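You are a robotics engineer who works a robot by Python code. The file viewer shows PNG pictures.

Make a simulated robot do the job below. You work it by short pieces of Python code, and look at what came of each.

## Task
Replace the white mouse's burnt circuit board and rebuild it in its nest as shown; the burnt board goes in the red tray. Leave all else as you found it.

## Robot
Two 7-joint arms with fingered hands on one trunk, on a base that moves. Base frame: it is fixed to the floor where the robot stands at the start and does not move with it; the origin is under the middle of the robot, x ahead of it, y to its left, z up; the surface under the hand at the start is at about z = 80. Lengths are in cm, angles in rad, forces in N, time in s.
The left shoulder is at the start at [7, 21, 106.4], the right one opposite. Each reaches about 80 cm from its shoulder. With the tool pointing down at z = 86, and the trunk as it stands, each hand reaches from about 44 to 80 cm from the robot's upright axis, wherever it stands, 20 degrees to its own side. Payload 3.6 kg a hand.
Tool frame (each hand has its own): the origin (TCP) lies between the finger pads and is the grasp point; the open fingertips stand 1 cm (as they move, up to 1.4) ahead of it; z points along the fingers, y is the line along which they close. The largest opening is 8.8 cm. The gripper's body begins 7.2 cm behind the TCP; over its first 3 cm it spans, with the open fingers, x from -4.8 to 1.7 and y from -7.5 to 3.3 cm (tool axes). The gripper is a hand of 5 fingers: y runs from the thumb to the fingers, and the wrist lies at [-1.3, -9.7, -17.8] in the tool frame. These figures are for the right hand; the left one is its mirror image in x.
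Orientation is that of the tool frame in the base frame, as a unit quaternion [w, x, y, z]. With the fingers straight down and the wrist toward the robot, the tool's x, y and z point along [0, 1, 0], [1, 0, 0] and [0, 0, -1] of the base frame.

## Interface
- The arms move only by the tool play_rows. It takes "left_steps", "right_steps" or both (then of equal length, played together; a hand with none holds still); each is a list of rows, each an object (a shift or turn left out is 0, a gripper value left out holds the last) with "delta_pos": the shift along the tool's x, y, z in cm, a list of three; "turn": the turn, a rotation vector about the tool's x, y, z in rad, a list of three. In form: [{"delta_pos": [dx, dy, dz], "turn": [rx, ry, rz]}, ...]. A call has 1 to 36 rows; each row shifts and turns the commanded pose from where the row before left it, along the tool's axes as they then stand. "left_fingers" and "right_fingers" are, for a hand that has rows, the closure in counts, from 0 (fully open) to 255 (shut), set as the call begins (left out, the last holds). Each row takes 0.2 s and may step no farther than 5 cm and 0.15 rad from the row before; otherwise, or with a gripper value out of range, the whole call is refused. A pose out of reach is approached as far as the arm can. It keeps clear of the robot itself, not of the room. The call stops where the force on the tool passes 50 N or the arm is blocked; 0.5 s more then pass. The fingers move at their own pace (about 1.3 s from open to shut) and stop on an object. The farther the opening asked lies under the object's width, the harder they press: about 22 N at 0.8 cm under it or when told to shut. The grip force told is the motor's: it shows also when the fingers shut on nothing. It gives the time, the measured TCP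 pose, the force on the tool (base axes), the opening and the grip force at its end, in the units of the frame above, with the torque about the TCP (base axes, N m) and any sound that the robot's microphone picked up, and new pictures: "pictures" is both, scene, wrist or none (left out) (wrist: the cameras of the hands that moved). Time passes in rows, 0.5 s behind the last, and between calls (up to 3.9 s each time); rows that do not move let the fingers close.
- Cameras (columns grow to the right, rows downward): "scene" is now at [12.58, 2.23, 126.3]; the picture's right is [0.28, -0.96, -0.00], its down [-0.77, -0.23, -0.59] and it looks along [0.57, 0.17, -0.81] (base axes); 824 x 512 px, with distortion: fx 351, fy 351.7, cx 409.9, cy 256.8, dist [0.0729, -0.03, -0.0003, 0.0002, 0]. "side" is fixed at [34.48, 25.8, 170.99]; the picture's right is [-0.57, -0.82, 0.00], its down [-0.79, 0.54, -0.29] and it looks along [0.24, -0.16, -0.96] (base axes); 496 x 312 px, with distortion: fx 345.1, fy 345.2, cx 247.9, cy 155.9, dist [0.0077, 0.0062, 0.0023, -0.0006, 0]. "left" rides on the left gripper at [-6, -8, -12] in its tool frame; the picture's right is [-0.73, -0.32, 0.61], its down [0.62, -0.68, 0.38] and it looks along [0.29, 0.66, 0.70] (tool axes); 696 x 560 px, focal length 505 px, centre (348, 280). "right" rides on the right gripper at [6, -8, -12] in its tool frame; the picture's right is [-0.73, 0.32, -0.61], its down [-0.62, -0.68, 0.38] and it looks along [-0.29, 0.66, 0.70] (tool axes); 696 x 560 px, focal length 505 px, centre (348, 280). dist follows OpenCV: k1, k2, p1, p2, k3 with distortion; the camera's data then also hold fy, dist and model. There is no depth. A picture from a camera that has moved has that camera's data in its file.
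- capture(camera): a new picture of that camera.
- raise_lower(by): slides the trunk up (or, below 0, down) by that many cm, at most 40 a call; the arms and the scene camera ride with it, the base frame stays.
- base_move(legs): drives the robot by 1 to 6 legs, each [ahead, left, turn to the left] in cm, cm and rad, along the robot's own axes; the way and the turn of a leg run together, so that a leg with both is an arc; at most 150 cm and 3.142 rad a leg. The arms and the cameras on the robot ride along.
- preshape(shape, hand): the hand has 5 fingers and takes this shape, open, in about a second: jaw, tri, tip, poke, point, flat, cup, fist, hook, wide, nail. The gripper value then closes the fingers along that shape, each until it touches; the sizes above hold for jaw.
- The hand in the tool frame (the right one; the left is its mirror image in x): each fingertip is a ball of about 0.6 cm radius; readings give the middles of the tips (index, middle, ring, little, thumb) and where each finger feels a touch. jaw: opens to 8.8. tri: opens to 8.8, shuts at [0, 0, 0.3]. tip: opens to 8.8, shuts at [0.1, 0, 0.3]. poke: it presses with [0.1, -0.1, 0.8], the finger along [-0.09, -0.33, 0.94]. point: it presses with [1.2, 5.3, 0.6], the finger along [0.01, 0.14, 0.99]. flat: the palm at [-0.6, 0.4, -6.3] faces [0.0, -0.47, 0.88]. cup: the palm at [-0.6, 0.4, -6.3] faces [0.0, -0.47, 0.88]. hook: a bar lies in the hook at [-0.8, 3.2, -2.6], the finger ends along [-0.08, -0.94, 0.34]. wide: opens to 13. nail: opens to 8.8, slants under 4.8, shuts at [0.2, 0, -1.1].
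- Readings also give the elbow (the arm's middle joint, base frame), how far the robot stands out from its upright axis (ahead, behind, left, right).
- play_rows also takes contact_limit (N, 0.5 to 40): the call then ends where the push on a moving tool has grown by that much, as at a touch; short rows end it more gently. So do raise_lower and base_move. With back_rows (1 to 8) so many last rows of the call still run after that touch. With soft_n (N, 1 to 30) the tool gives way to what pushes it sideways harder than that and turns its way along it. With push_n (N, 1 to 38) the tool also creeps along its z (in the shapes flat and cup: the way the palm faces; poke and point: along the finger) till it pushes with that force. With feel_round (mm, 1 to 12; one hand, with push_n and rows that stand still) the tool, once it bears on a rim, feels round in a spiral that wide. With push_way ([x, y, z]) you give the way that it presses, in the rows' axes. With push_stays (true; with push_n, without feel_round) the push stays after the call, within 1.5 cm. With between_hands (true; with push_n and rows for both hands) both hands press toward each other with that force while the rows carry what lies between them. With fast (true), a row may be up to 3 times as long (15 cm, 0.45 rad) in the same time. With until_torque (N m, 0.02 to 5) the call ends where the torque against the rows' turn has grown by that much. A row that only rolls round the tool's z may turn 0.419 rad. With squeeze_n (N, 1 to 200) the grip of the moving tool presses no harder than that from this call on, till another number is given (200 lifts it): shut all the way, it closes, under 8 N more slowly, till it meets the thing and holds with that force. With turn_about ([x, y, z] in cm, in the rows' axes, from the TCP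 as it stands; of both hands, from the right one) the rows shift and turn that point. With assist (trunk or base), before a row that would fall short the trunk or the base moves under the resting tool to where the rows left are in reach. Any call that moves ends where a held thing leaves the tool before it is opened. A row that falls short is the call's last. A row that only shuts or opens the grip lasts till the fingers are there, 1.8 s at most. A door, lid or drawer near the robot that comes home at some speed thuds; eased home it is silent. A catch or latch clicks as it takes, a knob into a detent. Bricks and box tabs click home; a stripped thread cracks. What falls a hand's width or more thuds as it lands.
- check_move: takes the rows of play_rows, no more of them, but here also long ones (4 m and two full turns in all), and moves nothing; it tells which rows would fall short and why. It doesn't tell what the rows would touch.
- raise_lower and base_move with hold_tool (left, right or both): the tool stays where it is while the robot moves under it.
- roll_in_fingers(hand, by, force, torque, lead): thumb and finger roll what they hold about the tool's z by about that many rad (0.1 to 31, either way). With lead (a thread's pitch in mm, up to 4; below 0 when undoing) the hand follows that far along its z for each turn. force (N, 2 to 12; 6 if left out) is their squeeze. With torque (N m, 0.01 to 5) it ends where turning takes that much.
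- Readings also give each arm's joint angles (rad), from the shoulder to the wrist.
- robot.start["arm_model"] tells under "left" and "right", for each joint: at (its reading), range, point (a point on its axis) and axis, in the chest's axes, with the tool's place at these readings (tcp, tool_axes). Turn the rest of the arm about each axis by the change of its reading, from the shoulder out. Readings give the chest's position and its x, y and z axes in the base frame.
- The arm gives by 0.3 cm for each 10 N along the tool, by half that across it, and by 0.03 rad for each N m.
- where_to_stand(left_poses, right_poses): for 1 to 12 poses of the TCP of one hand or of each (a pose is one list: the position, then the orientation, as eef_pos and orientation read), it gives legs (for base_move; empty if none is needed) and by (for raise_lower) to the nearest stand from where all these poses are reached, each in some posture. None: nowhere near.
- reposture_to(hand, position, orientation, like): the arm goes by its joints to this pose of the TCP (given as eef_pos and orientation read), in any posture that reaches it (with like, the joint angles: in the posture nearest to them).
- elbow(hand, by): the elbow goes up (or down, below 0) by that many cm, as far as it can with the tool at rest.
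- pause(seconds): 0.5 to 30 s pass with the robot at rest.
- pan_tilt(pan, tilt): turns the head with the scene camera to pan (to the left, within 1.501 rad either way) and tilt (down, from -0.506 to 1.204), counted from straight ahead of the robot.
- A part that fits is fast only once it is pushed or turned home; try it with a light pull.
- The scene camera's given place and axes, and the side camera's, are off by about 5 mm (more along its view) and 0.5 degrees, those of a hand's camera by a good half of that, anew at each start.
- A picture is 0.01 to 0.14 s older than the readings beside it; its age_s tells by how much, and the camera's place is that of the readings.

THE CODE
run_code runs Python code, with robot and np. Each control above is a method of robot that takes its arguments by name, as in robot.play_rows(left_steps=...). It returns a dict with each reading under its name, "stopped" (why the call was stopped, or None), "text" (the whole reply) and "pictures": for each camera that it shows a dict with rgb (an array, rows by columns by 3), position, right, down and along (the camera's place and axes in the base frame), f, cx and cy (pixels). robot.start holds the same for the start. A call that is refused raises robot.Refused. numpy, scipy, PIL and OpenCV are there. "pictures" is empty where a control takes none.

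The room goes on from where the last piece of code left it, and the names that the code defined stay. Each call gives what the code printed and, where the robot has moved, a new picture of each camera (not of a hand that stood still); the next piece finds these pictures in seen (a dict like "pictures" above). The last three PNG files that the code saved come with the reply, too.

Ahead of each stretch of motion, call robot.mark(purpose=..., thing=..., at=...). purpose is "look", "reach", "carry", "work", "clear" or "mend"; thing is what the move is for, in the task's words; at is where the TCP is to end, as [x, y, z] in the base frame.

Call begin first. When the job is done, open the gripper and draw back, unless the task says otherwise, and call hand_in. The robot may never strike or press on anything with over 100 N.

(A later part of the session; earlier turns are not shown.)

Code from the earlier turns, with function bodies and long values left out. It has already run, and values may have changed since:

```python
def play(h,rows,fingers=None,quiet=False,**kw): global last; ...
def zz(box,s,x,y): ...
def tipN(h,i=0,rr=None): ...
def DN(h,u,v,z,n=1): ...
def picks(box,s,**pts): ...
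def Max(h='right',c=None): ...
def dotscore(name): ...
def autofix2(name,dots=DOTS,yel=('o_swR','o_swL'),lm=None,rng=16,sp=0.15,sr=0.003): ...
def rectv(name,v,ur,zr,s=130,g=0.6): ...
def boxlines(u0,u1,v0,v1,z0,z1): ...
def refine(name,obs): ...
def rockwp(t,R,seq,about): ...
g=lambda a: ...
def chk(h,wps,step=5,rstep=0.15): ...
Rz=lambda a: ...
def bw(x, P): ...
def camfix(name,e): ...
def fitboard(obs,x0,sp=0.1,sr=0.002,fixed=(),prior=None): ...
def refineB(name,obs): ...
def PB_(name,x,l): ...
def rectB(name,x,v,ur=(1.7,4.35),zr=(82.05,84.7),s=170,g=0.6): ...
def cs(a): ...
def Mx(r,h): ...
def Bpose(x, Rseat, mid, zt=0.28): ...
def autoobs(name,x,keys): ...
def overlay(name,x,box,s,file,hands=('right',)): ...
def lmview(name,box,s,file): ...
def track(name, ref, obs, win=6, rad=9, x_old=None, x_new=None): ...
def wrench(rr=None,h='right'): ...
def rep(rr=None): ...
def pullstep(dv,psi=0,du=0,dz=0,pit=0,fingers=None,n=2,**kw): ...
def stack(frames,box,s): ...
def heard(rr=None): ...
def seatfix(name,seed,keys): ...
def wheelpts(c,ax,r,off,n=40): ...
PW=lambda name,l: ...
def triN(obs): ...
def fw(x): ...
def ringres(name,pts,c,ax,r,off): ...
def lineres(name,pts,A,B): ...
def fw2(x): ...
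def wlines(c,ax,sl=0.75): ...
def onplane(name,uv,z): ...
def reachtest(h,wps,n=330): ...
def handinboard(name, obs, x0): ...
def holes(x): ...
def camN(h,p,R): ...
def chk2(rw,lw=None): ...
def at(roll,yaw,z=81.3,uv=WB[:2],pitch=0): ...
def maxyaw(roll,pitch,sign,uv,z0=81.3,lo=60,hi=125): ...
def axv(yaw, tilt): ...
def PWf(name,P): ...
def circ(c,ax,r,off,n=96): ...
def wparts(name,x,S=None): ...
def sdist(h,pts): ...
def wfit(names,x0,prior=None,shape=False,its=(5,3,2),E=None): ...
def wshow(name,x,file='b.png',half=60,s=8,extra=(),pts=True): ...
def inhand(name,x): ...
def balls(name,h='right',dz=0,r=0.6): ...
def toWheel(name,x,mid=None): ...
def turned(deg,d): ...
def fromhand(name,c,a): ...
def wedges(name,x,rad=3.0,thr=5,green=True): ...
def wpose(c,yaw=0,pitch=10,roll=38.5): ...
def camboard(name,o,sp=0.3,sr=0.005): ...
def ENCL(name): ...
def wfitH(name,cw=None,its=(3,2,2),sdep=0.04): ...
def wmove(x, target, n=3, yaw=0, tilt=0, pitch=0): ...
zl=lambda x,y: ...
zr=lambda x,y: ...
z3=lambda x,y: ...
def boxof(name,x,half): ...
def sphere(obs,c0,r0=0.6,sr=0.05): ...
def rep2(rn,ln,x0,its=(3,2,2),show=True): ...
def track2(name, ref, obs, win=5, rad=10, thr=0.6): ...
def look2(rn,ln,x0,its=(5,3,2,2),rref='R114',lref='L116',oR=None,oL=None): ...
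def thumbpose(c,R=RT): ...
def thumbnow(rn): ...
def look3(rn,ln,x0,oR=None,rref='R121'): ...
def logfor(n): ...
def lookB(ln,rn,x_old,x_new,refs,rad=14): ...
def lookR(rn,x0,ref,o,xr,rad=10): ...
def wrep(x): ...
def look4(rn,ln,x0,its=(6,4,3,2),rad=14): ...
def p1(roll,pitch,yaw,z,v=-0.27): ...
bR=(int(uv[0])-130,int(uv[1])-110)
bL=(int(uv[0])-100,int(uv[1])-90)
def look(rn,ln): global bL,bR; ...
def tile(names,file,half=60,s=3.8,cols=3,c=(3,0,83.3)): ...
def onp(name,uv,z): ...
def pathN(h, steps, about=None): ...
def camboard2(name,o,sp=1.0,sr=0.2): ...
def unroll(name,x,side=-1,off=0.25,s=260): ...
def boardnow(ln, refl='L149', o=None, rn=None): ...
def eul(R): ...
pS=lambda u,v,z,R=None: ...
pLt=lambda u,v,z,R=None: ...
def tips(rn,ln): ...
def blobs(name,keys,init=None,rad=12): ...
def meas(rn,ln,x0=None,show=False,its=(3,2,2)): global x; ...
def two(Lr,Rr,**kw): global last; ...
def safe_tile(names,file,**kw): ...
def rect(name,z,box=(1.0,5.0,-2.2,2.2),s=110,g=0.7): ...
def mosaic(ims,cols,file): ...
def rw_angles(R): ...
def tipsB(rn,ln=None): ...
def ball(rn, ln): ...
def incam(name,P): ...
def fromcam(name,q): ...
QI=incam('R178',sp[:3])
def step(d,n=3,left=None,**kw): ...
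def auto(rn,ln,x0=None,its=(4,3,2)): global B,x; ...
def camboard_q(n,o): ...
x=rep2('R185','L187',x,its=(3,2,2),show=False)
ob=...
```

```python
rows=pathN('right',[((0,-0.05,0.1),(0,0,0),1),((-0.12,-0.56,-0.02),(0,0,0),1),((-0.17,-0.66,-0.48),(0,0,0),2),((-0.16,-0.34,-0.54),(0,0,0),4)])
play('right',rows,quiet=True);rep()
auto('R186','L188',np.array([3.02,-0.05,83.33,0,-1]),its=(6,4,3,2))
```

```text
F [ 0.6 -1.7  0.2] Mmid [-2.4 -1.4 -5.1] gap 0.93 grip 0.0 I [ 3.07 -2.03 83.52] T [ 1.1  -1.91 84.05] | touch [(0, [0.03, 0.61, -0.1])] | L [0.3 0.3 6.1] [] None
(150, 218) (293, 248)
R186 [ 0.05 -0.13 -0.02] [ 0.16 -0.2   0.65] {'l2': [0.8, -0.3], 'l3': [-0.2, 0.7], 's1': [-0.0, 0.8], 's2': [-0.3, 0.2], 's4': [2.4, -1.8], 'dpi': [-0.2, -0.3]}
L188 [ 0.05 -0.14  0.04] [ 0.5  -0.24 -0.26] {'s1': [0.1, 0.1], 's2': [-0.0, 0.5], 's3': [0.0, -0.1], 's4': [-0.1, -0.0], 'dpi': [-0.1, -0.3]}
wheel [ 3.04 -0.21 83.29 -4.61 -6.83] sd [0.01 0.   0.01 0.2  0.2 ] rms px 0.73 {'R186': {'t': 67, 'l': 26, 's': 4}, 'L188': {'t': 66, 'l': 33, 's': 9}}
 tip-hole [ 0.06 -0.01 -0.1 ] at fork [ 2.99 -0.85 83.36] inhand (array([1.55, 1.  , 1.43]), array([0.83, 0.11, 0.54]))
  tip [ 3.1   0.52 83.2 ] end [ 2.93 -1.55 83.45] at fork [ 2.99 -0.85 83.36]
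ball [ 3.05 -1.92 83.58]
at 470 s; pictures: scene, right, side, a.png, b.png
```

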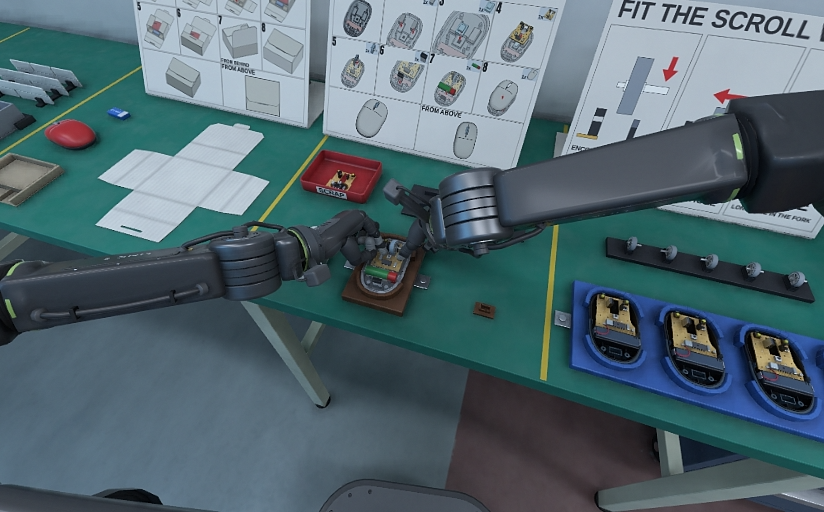

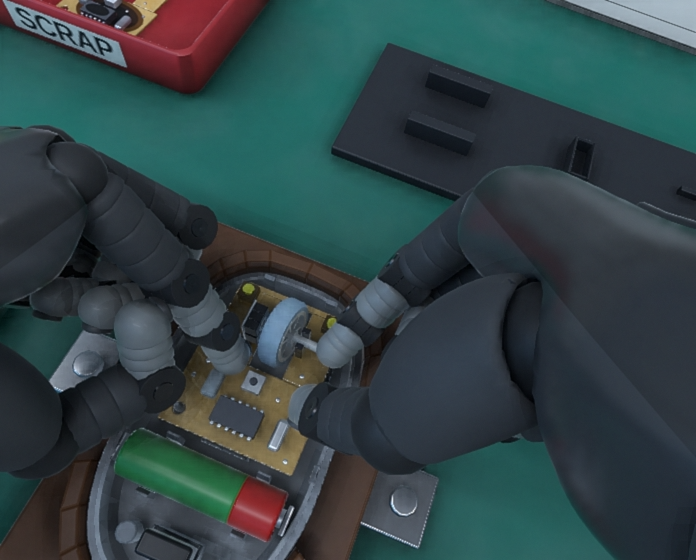

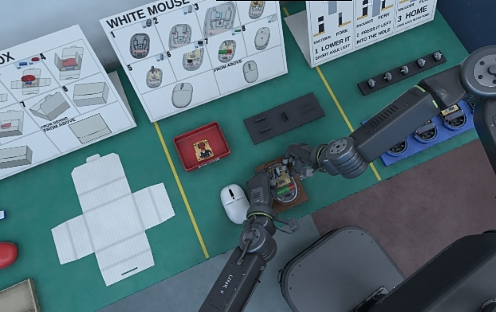

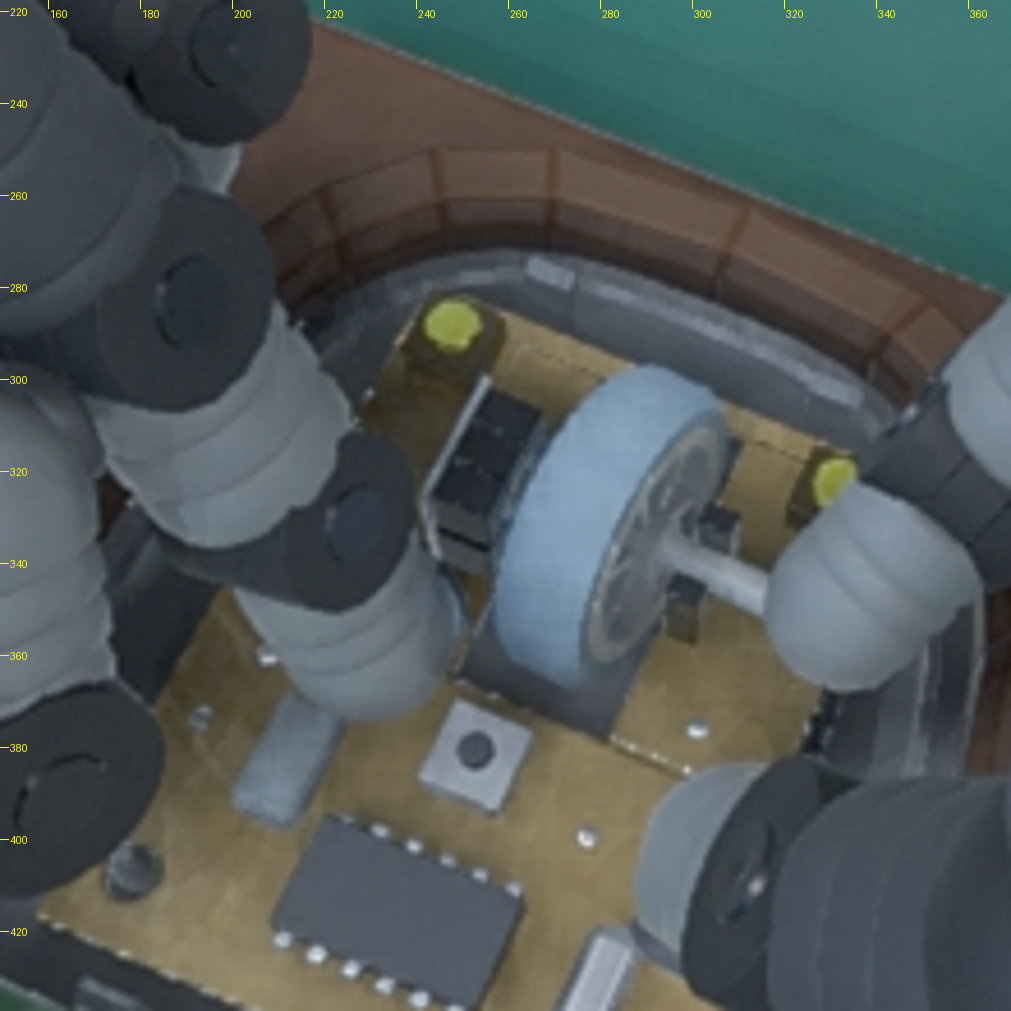

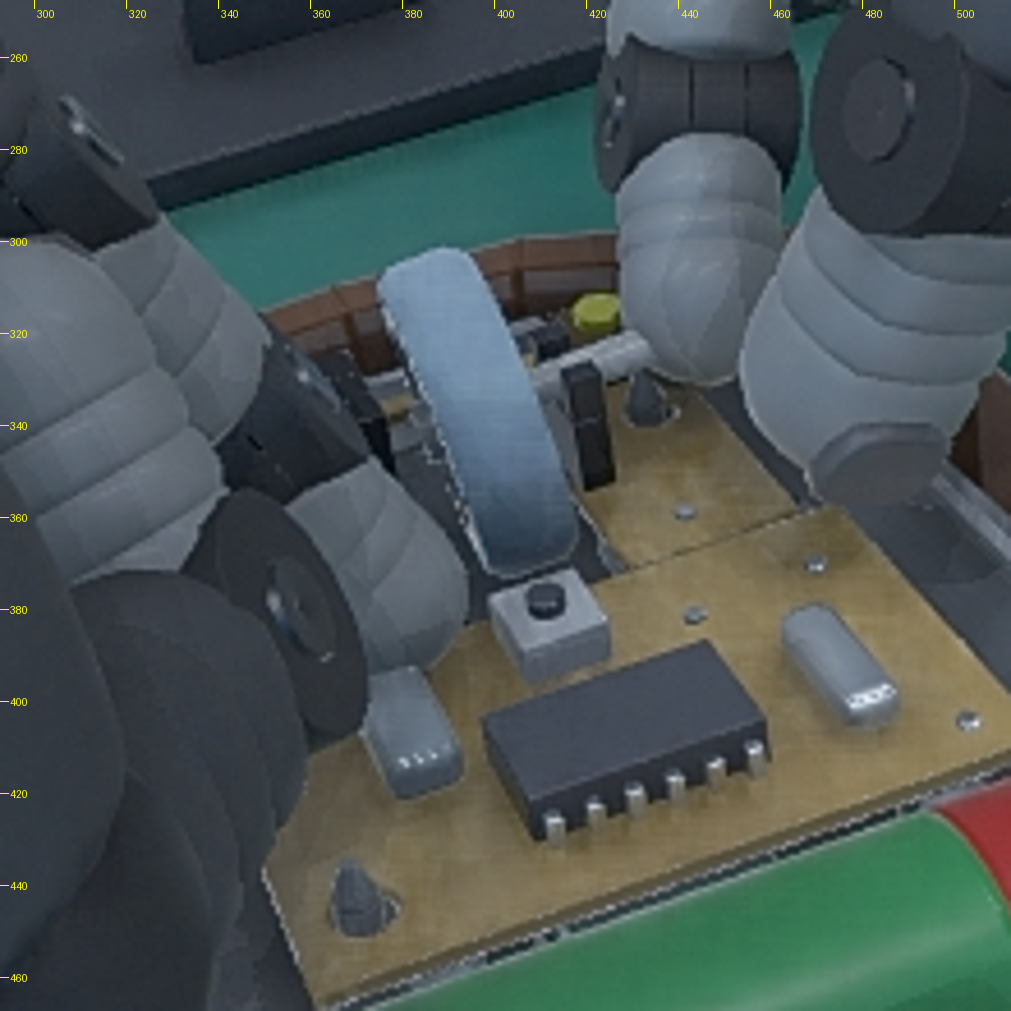

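```python
c=tipN('right',0)
play('right',pathN('right',[((0.02,0.02,-0.11),(-10,0,-4),5)],about=c),quiet=True);rep()
auto('R187','L189',np.array([3.02,-0.12,83.31,-2,-3]),its=(6,4,3,2))
```

```text
F [ 0.7 -1.4  0.3] Mmid [ 2.6 -1.5  0.9] gap 0.93 grip 0.1 I [ 2.94 -2.05 83.35] T [ 0.99 -1.71 83.84] | touch [(0, [0.15, 0.63, 0.01])] | L [1.2 1.  6.7] [] None
(148, 216) (294, 248)
R187 [ 0.05  0.19 -0.08] [-0.22 -0.26 -0.35] {'l2': [0.8, 0.1], 'l3': [0.1, 0.3], 's1': [0.0, 0.4], 's2': [-0.1, -0.2], 's4': [-2.8, 3.0], 'dpi': [0.0, -0.2], 'swL': [-0.0, -0.4], 'swR': [-0.0, -0.6]}
L189 [ 0.04 -0.21 -0.02] [ 0.66 -0.43 -0.58] {'s1': [-0.0, 0.1], 's2': [0.1, 0.3], 's3': [-0.0, -0.1], 's4': [0.1, -0.0], 'dpi': [-0.1, -0.5]}
wheel [ 3.04 -0.2  83.28 -4.97 -6.53] sd [0.   0.   0.01 0.16 0.18] rms px 0.55 {'R187': {'t': 64, 'l': 42, 's': 14}, 'L189': {'t': 68, 'l': 35, 's': 11}}
 tip-hole [ 0.07 -0.   -0.1 ] at fork [ 2.98 -0.85 83.35] inhand (array([1.86, 0.91, 1.  ]), array([ 0.91, -0.01,  0.41]))
  tip [ 3.1   0.52 83.2 ] end [ 2.92 -1.54 83.43] at fork [ 2.98 -0.85 83.35]
ball [ 2.86 -2.   83.34]
at 472 s; pictures: scene, right, side, a.png, b.png
```

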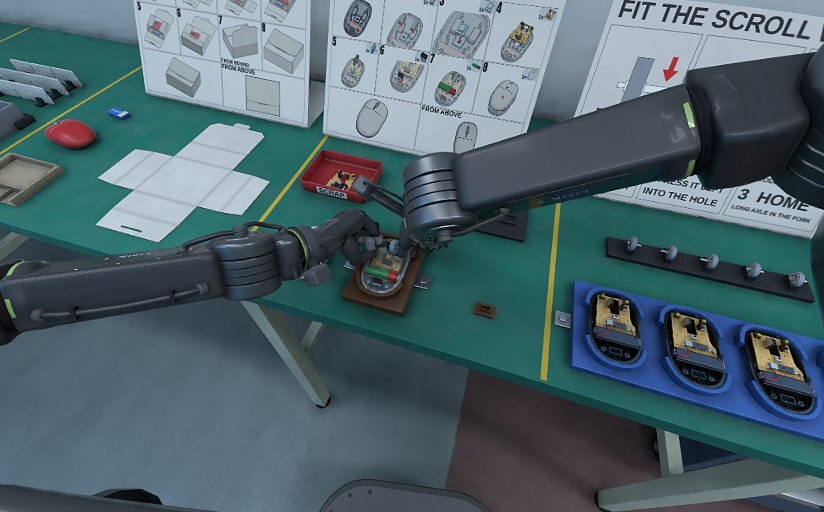

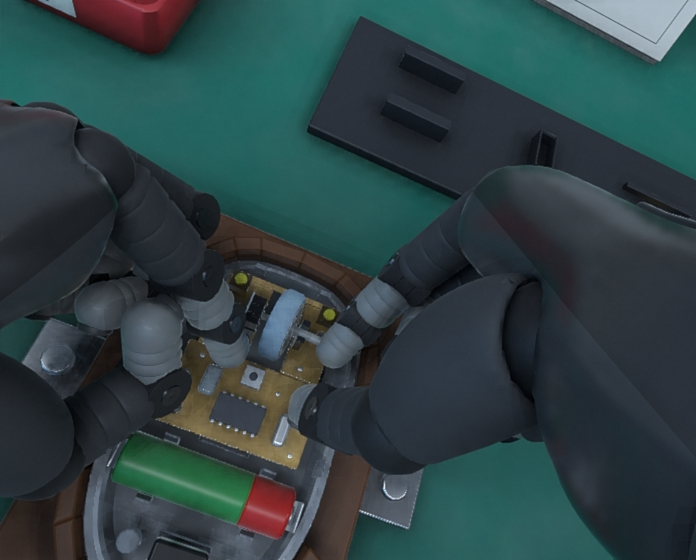

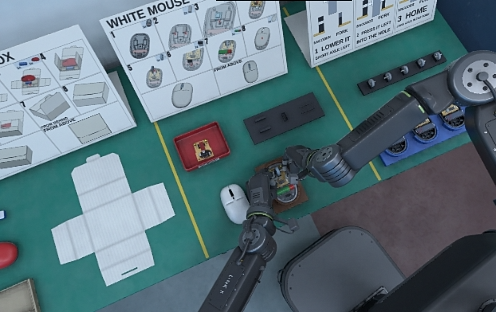

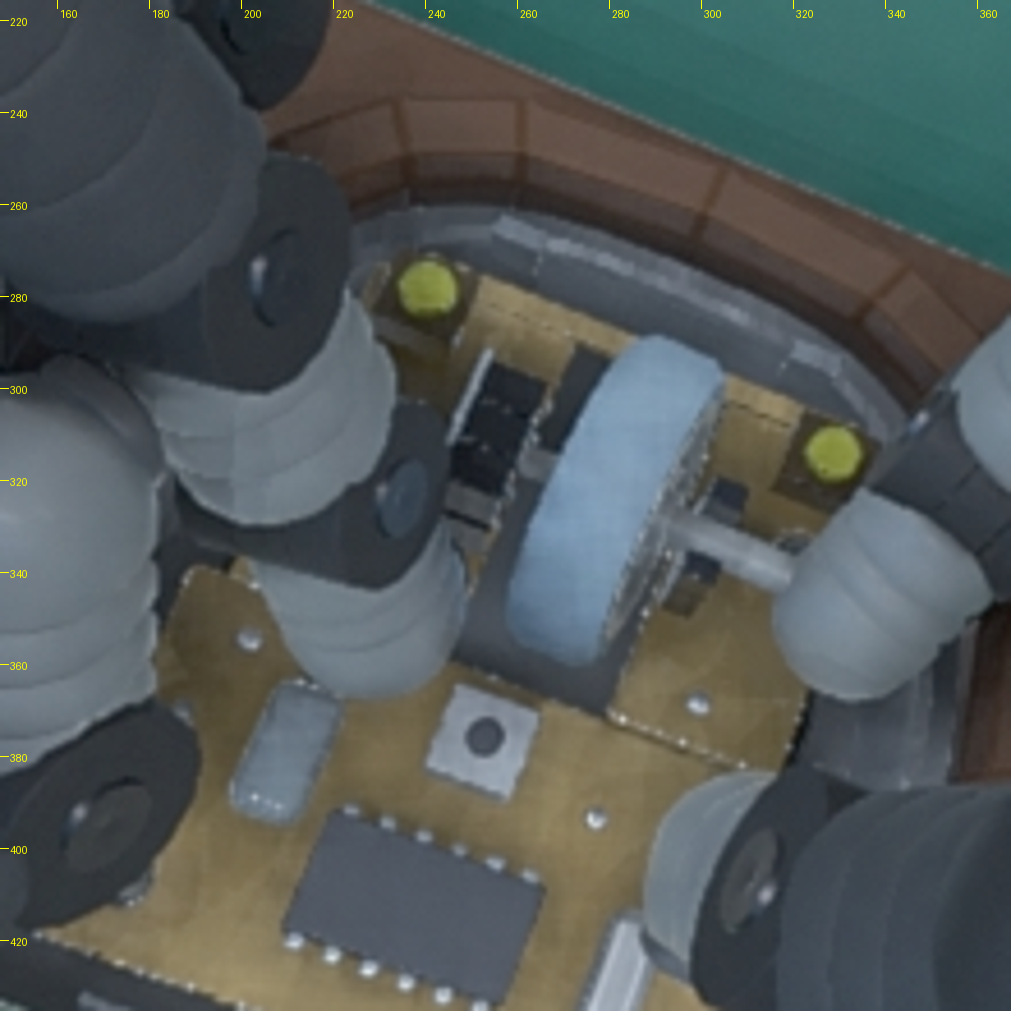

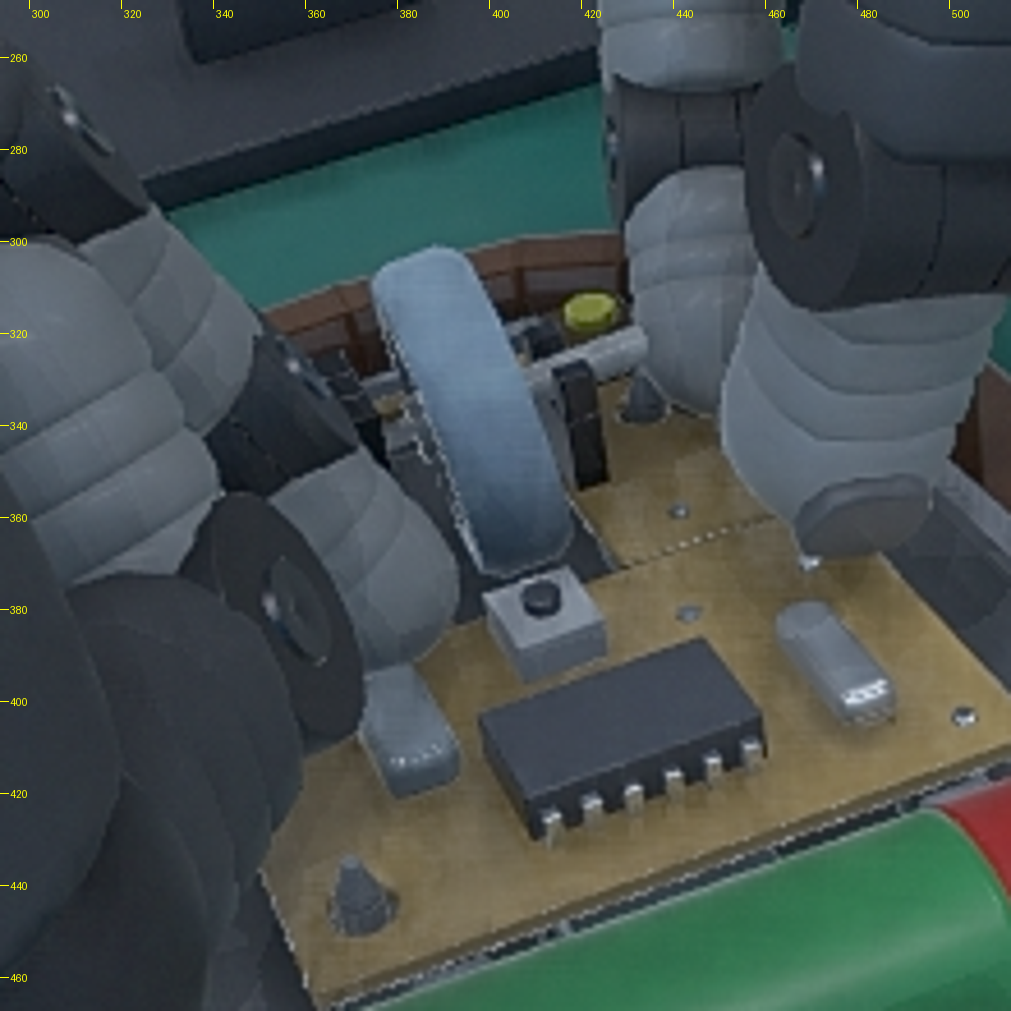

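```python
two(DN('left',0.05,0.05,0.42,3),pathN('right',[((0.02,-0.25,0.1),(0,0,0),1),((0.12,-0.15,0.85),(0,0,0),2),((0.16,0.15,0.97),(0,0,0),2)]))
auto('R188','L190',np.array([3.02,-0.21,83.21,0,-12]),its=(6,4,3,2))
```

```text
F [ 0.6 -0.2  0.5] Mmid [0.8 1.3 1.1] gap 0.92 grip 0.0 I [ 3.29 -1.46 84.46] T [ 1.19 -1.25 84.96] | touch [] | L [-1.5  1.  -1.1] [] None
   left [(0, [2.66, 0.96, 83.13], [0.49, -0.19, 0.12])]
(150, 232) (291, 251)
R188 [ 0.05  0.05 -0.09] [ 0.29 -0.2   0.33] {'l2': [0.2, -0.1], 'l3': [0.1, 0.9], 's1': [-0.2, 0.2], 's2': [-0.2, -0.7], 's4': [2.2, 4.0], 'dpi': [-0.2, -0.4], 'swL': [-0.1, -0.1]}
L190 [-0.03 -0.07 -0.08] [ 0.47 -0.11 -0.24] {'s1': [-0.0, 0.1], 's2': [0.2, 0.2], 's3': [-0.0, -0.0], 's4': [-0.0, -0.1], 'dpi': [-0.1, -0.2]}
wheel [  3.01  -0.22  83.23   0.08 -11.67] sd [0.   0.   0.01 0.17 0.18] rms px 0.5 {'R188': {'t': 60, 'l': 34, 's': 12}, 'L190': {'t': 67, 'l': 47, 's': 10}}
 tip-hole [-0.02 -0.03 -0.22] at fork [ 3.02 -0.85 83.36] inhand (array([1.27, 1.04, 1.88]), array([ 0.86, -0.06,  0.5 ]))
  tip [ 3.01  0.5  83.08] end [ 3.02 -1.54 83.5 ] at fork [ 3.02 -0.85 83.36]
ball [ 3.   -1.72 84.31]
at 473 s; pictures: scene, right, side, a.png, b.png
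```

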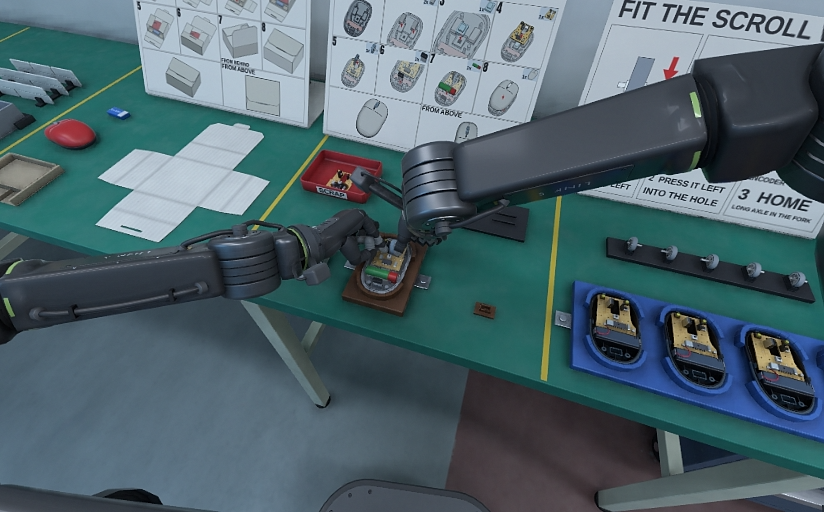

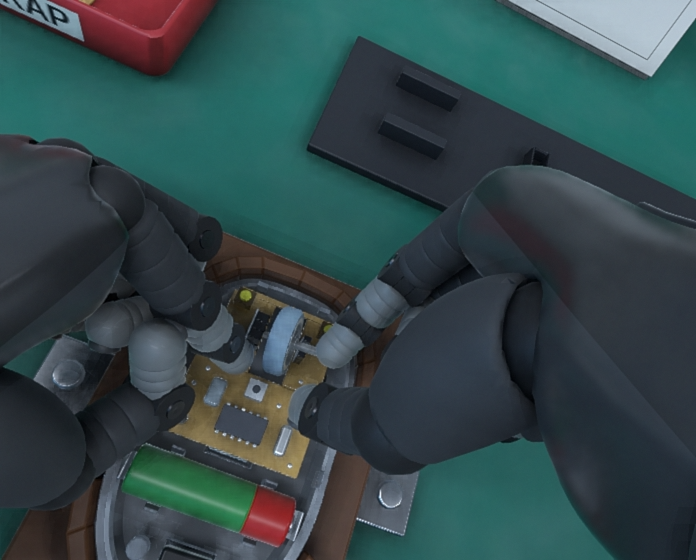

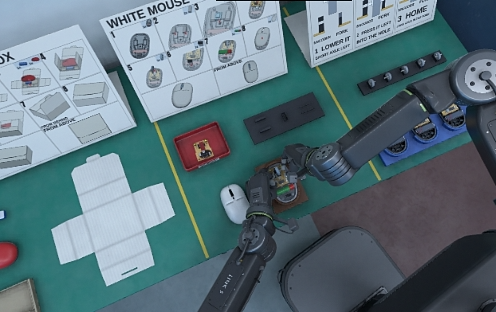

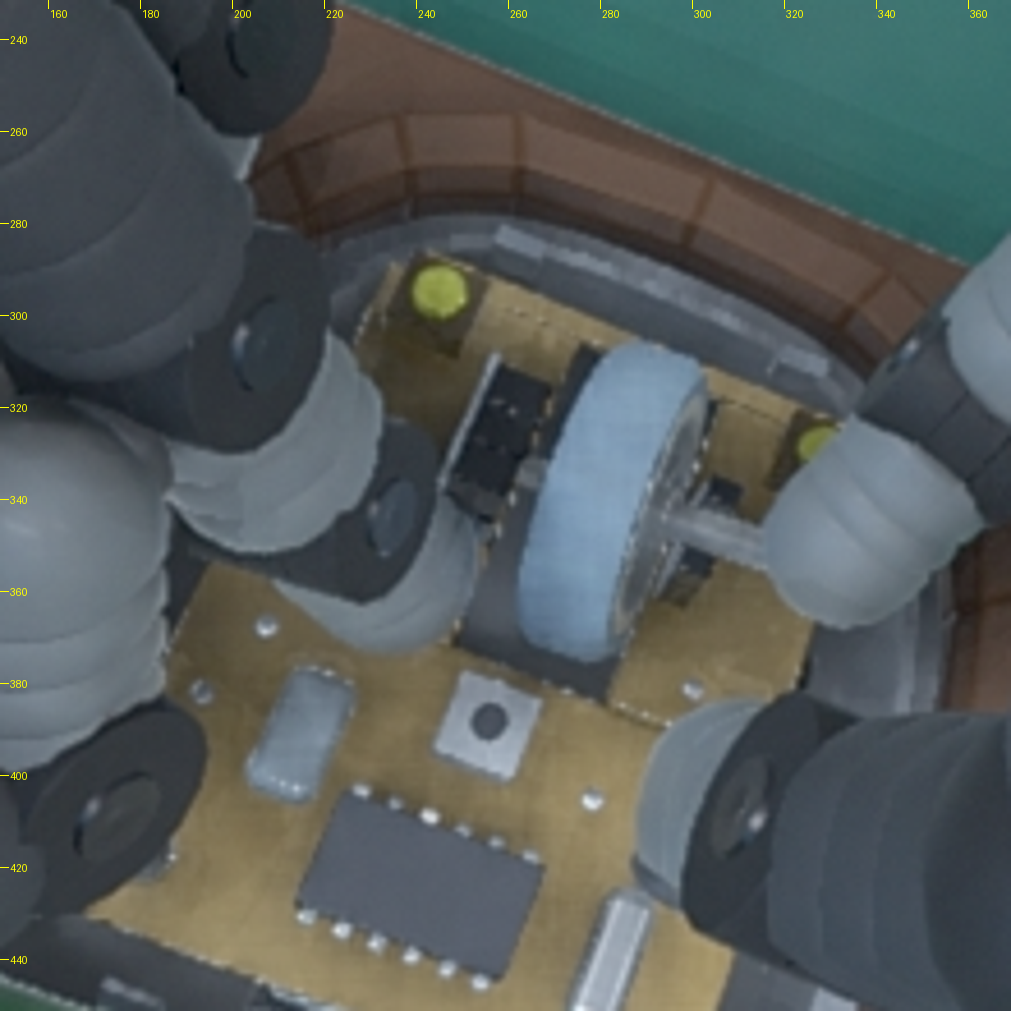

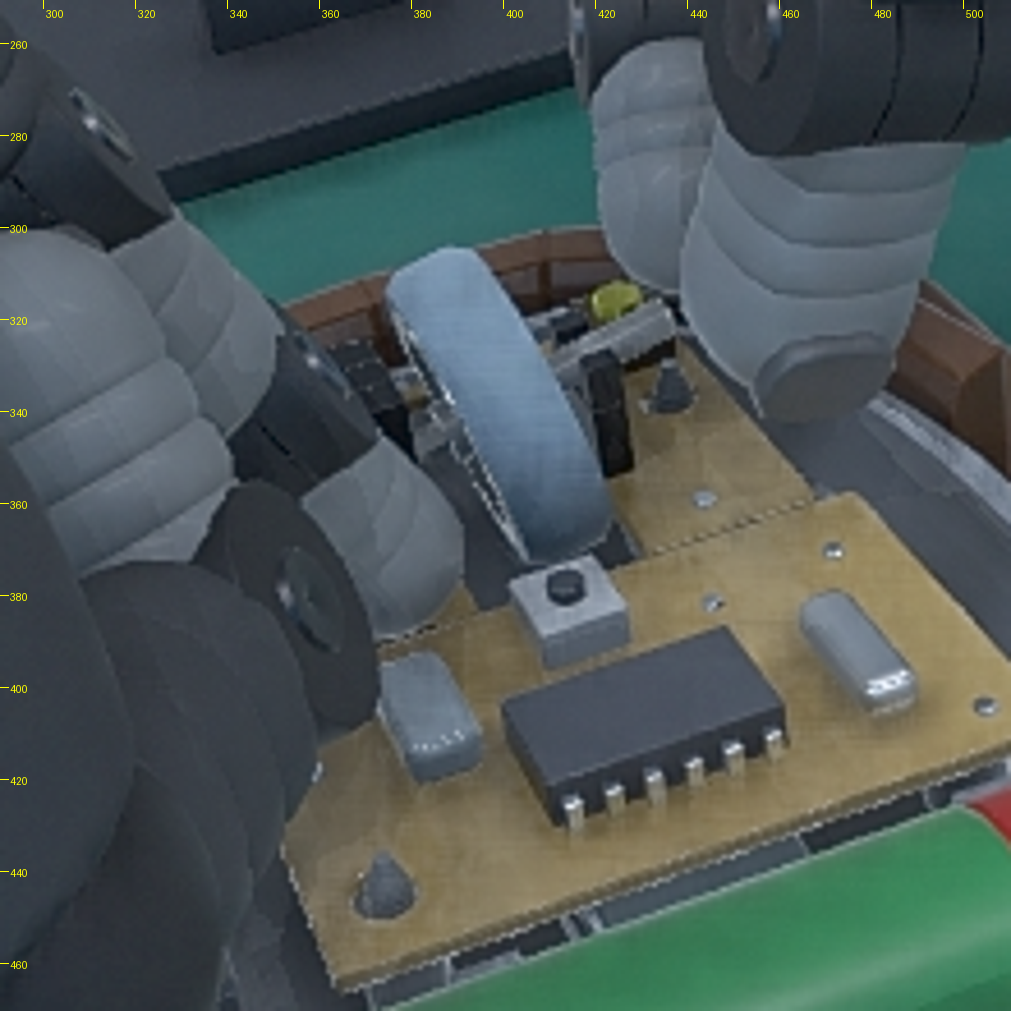

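```python
camboard('R188',picks(bR,4.6,dpi=(489,720),l2=(266,626),l3=(202,691),swL=(440,291),s1=(693,689),s2=(593,800)))
camboard('L190',picks(bL,4.6,dpi=(565,585),s1=(705,498),s2=(713,602),s3=(987,706),s4=(833,550),hL=(386,892),icRR=(785,703),swR=(615,298)))
x=rep2('R188','L190',x,its=(3,2,2),show=False);wrep(x)
ob={'R188':[zz(bR,4.6,*p) for p in [(765,540),(775,583),(802,615),(842,628),(880,620),(783,492)]],
    'L190':[zz(bL,4.6,*p) for p in [(597,200),(603,240),(625,272),(660,290)]]}
sp=sphere(ob,(3,-1.7,84.3),0.57,0.01);print(fromcam('R188',QI).round(2))
```

```text
R188 [ 0.09  0.16 -0.03] [-0.04  0.02  0.46] {'dpi': [0.0, 0.0], 'l2': [0.2, -0.3], 'l3': [-0.1, 0.9], 'swL': [-0.1, -0.1], 's1': [0.0, 0.3], 's2': [-0.1, -0.3]}
L190 [-0.12  0.16 -0.09] [-0.16 -0.29  0.63] {'dpi': [-0.0, -0.2], 's1': [-0.4, 0.2], 's2': [-0.2, -0.3], 's3': [-0.0, -0.1], 's4': [0.2, -0.1], 'hL': [0.1, 0.1], 'icRR': [-0.0, 0.7], 'swR': [0.3, 0.1]}
wheel [  3.02  -0.21  83.2    0.12 -12.59] sd [0.   0.   0.01 0.15 0.15] rms px 0.33 {'R188': {'t': 58, 'l': 34, 's': 12}, 'L190': {'t': 69, 'l': 49, 's': 9}}
 tip-hole [-0.02 -0.02 -0.26] at fork [ 3.02 -0.85 83.34] inhand (array([1.28, 1.01, 1.84]), array([ 0.85, -0.05,  0.52]))
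  tip [ 3.01  0.5  83.04] end [ 3.02 -1.53 83.49] at fork [ 3.02 -0.85 83.34]
[ 3.03 -1.74 84.28  0.57] [-0.01 -0.01  0.01  0.01  0.   -0.02  0.02  0.01  0.01 -0.    0.01]
[ 3.02 -1.72 84.24]
at 473 s; pictures: none, as the robot has not moved
```

```python
two(DN('left',-0.35,0.05,0.1,2),pathN('right',[((0,-0.09,0),(0,0,0),2),((0,-0.09,-0.27),(0,0,0),4)]))
auto('R189','L191',np.array([3.02,-0.2,83.3,0,-3]),its=(6,4,3,2))
```

```text
F [ 0.5  0.3 -0.2] Mmid [-2.4  1.7  1.1] gap 0.92 grip 0.1 I [ 3.36 -1.53 84.02] T [ 1.25 -1.32 84.52] | touch [(0, [-0.19, 0.31, -0.53])] | L [-2.2  0.5  1.1] [] None
   left [(0, [2.55, 1.11, 83.46], [0.41, -0.05, 0.14])]
(149, 236) (292, 254)
R189 [0.03 0.23 0.01] [ 0.04 -0.18  0.65] {'l2': [0.2, 0.4], 'l3': [0.1, 0.4], 's1': [0.1, 0.6], 's2': [-0.5, -0.3], 'dpi': [-0.1, -0.4], 'swL': [0.0, -0.7]}
L191 [ 0.02  0.14 -0.01] [ 0.11 -0.16 -0.28] {'s1': [-0.1, -0.3], 's2': [0.0, 0.4], 's3': [-0.1, -0.1], 's4': [0.1, 0.2], 'dpi': [-0.0, -0.1]}
wheel [  3.01  -0.21  83.21  -0.46 -10.09] sd [0.   0.   0.01 0.18 0.19] rms px 0.54 {'R189': {'t': 63, 'l': 33, 's': 13}, 'L191': {'t': 68, 'l': 41, 's': 9}}
 tip-hole [-0.02 -0.02 -0.22] at fork [ 3.01 -0.85 83.32] inhand (array([1.37, 0.86, 1.66]), array([ 0.88, -0.06,  0.47]))
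  tip [ 3.02  0.5  83.08] end [ 3.   -1.55 83.45] at fork [ 3.01 -0.85 83.32]
ball [ 3.12 -1.76 84.03]
at 475 s; pictures: scene, side, a.png, b.png
```

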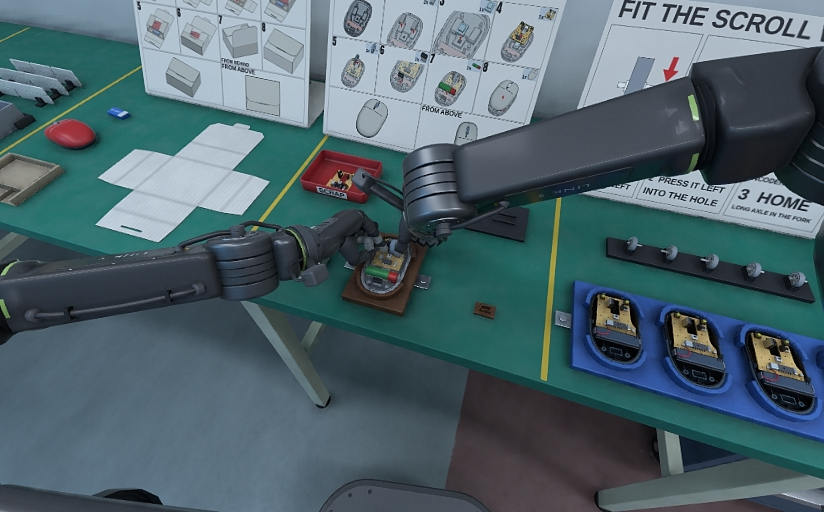

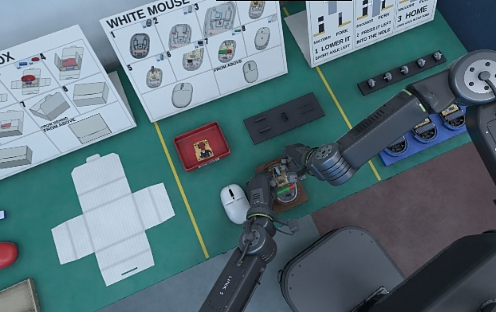

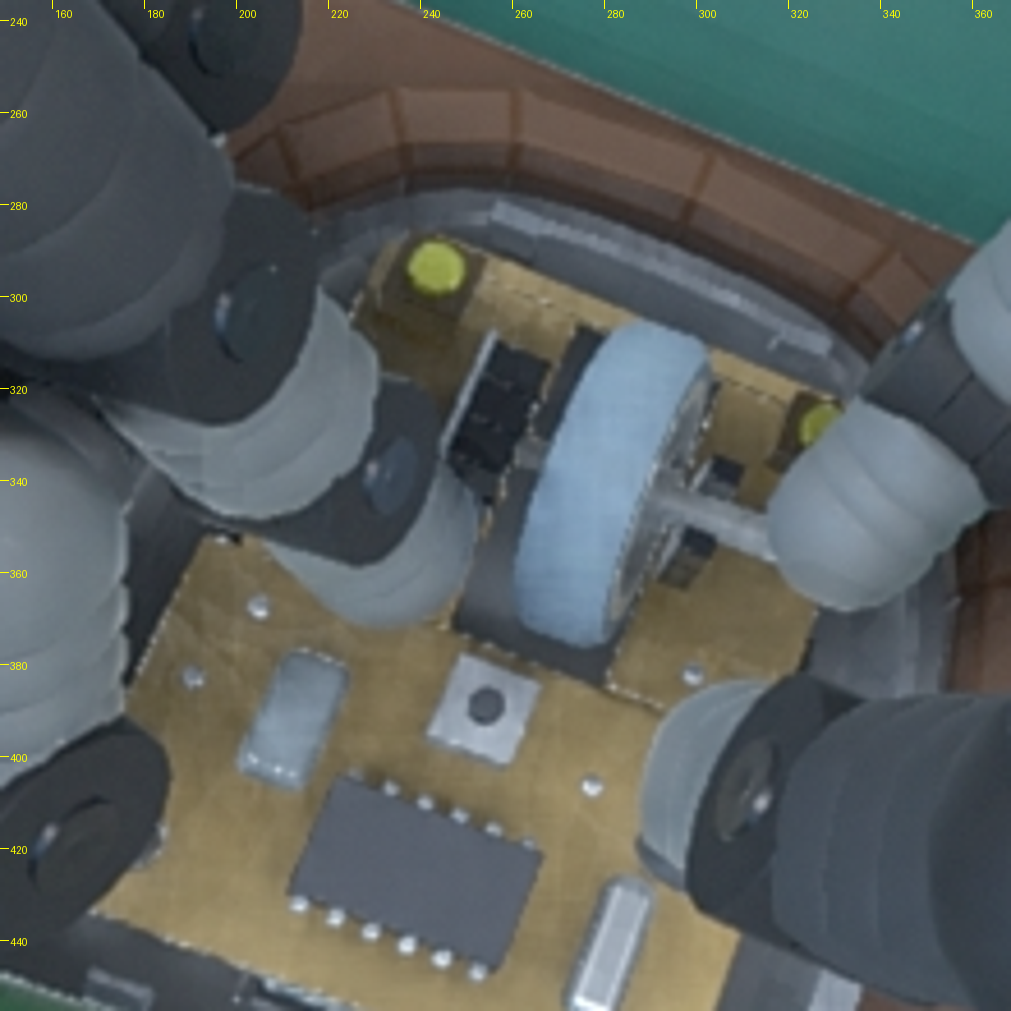

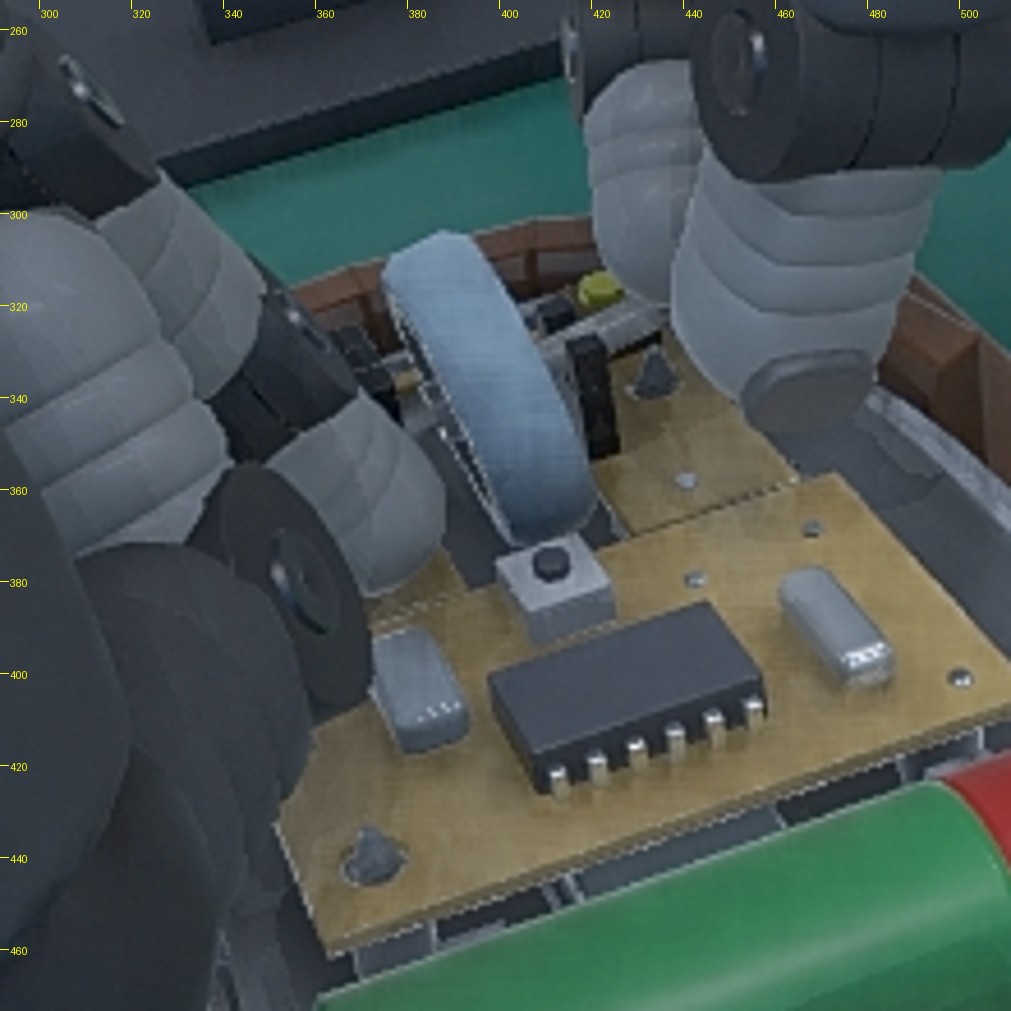

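```python
two(DN('left',-0.5,0.05,-0.05,3),DN('right',-0.1,-0.03,0,3))
auto('R190','L192',np.array([3.02,-0.2,83.25,0,-8]),its=(6,4,3,2))
```

```text
F [0.1 0.1 0.1] Mmid [0.7 1.2 2. ] gap 0.92 grip 0.1 I [ 3.2  -1.71 84.1 ] T [ 1.09 -1.49 84.6 ] | touch [] | L [-0.  -0.3 -0.4] [] None
   left []
(146, 229) (292, 247)
R190 [ 0.05  0.14 -0.02] [-0.01 -0.01  0.88] {'l2': [2.6, 1.1], 'l3': [0.0, 0.1], 's1': [0.1, 0.2], 's2': [0.1, -0.5], 's4': [-1.4, 2.2], 'dpi': [-0.0, -0.7], 'swL': [-0.3, -1.3]}
L192 [ 0.1  -0.09 -0.03] [ 1.   -0.14  0.24] {'s1': [-0.0, 0.3], 's2': [0.2, 0.4], 's3': [-0.0, -0.1], 's4': [0.0, -0.2], 'dpi': [-0.1, -0.2]}
wheel [  2.98  -0.21  83.24  -1.32 -10.45] sd [0.01 0.   0.01 0.23 0.25] rms px 0.56 {'R190': {'t': 60, 'l': 37, 's': 12}, 'L192': {'t': 54, 'l': 42, 's': 10}}
 tip-hole [-0.04 -0.02 -0.19] at fork [ 2.97 -0.85 83.36] inhand (array([1.48, 0.9 , 1.67]), array([ 0.88, -0.03,  0.48]))
  tip [ 3.    0.51 83.11] end [ 2.95 -1.54 83.49] at fork [ 2.97 -0.85 83.36]
ball [ 3.04 -1.86 84.04]
at 476 s; pictures: scene, left, side, a.png, b.png
```

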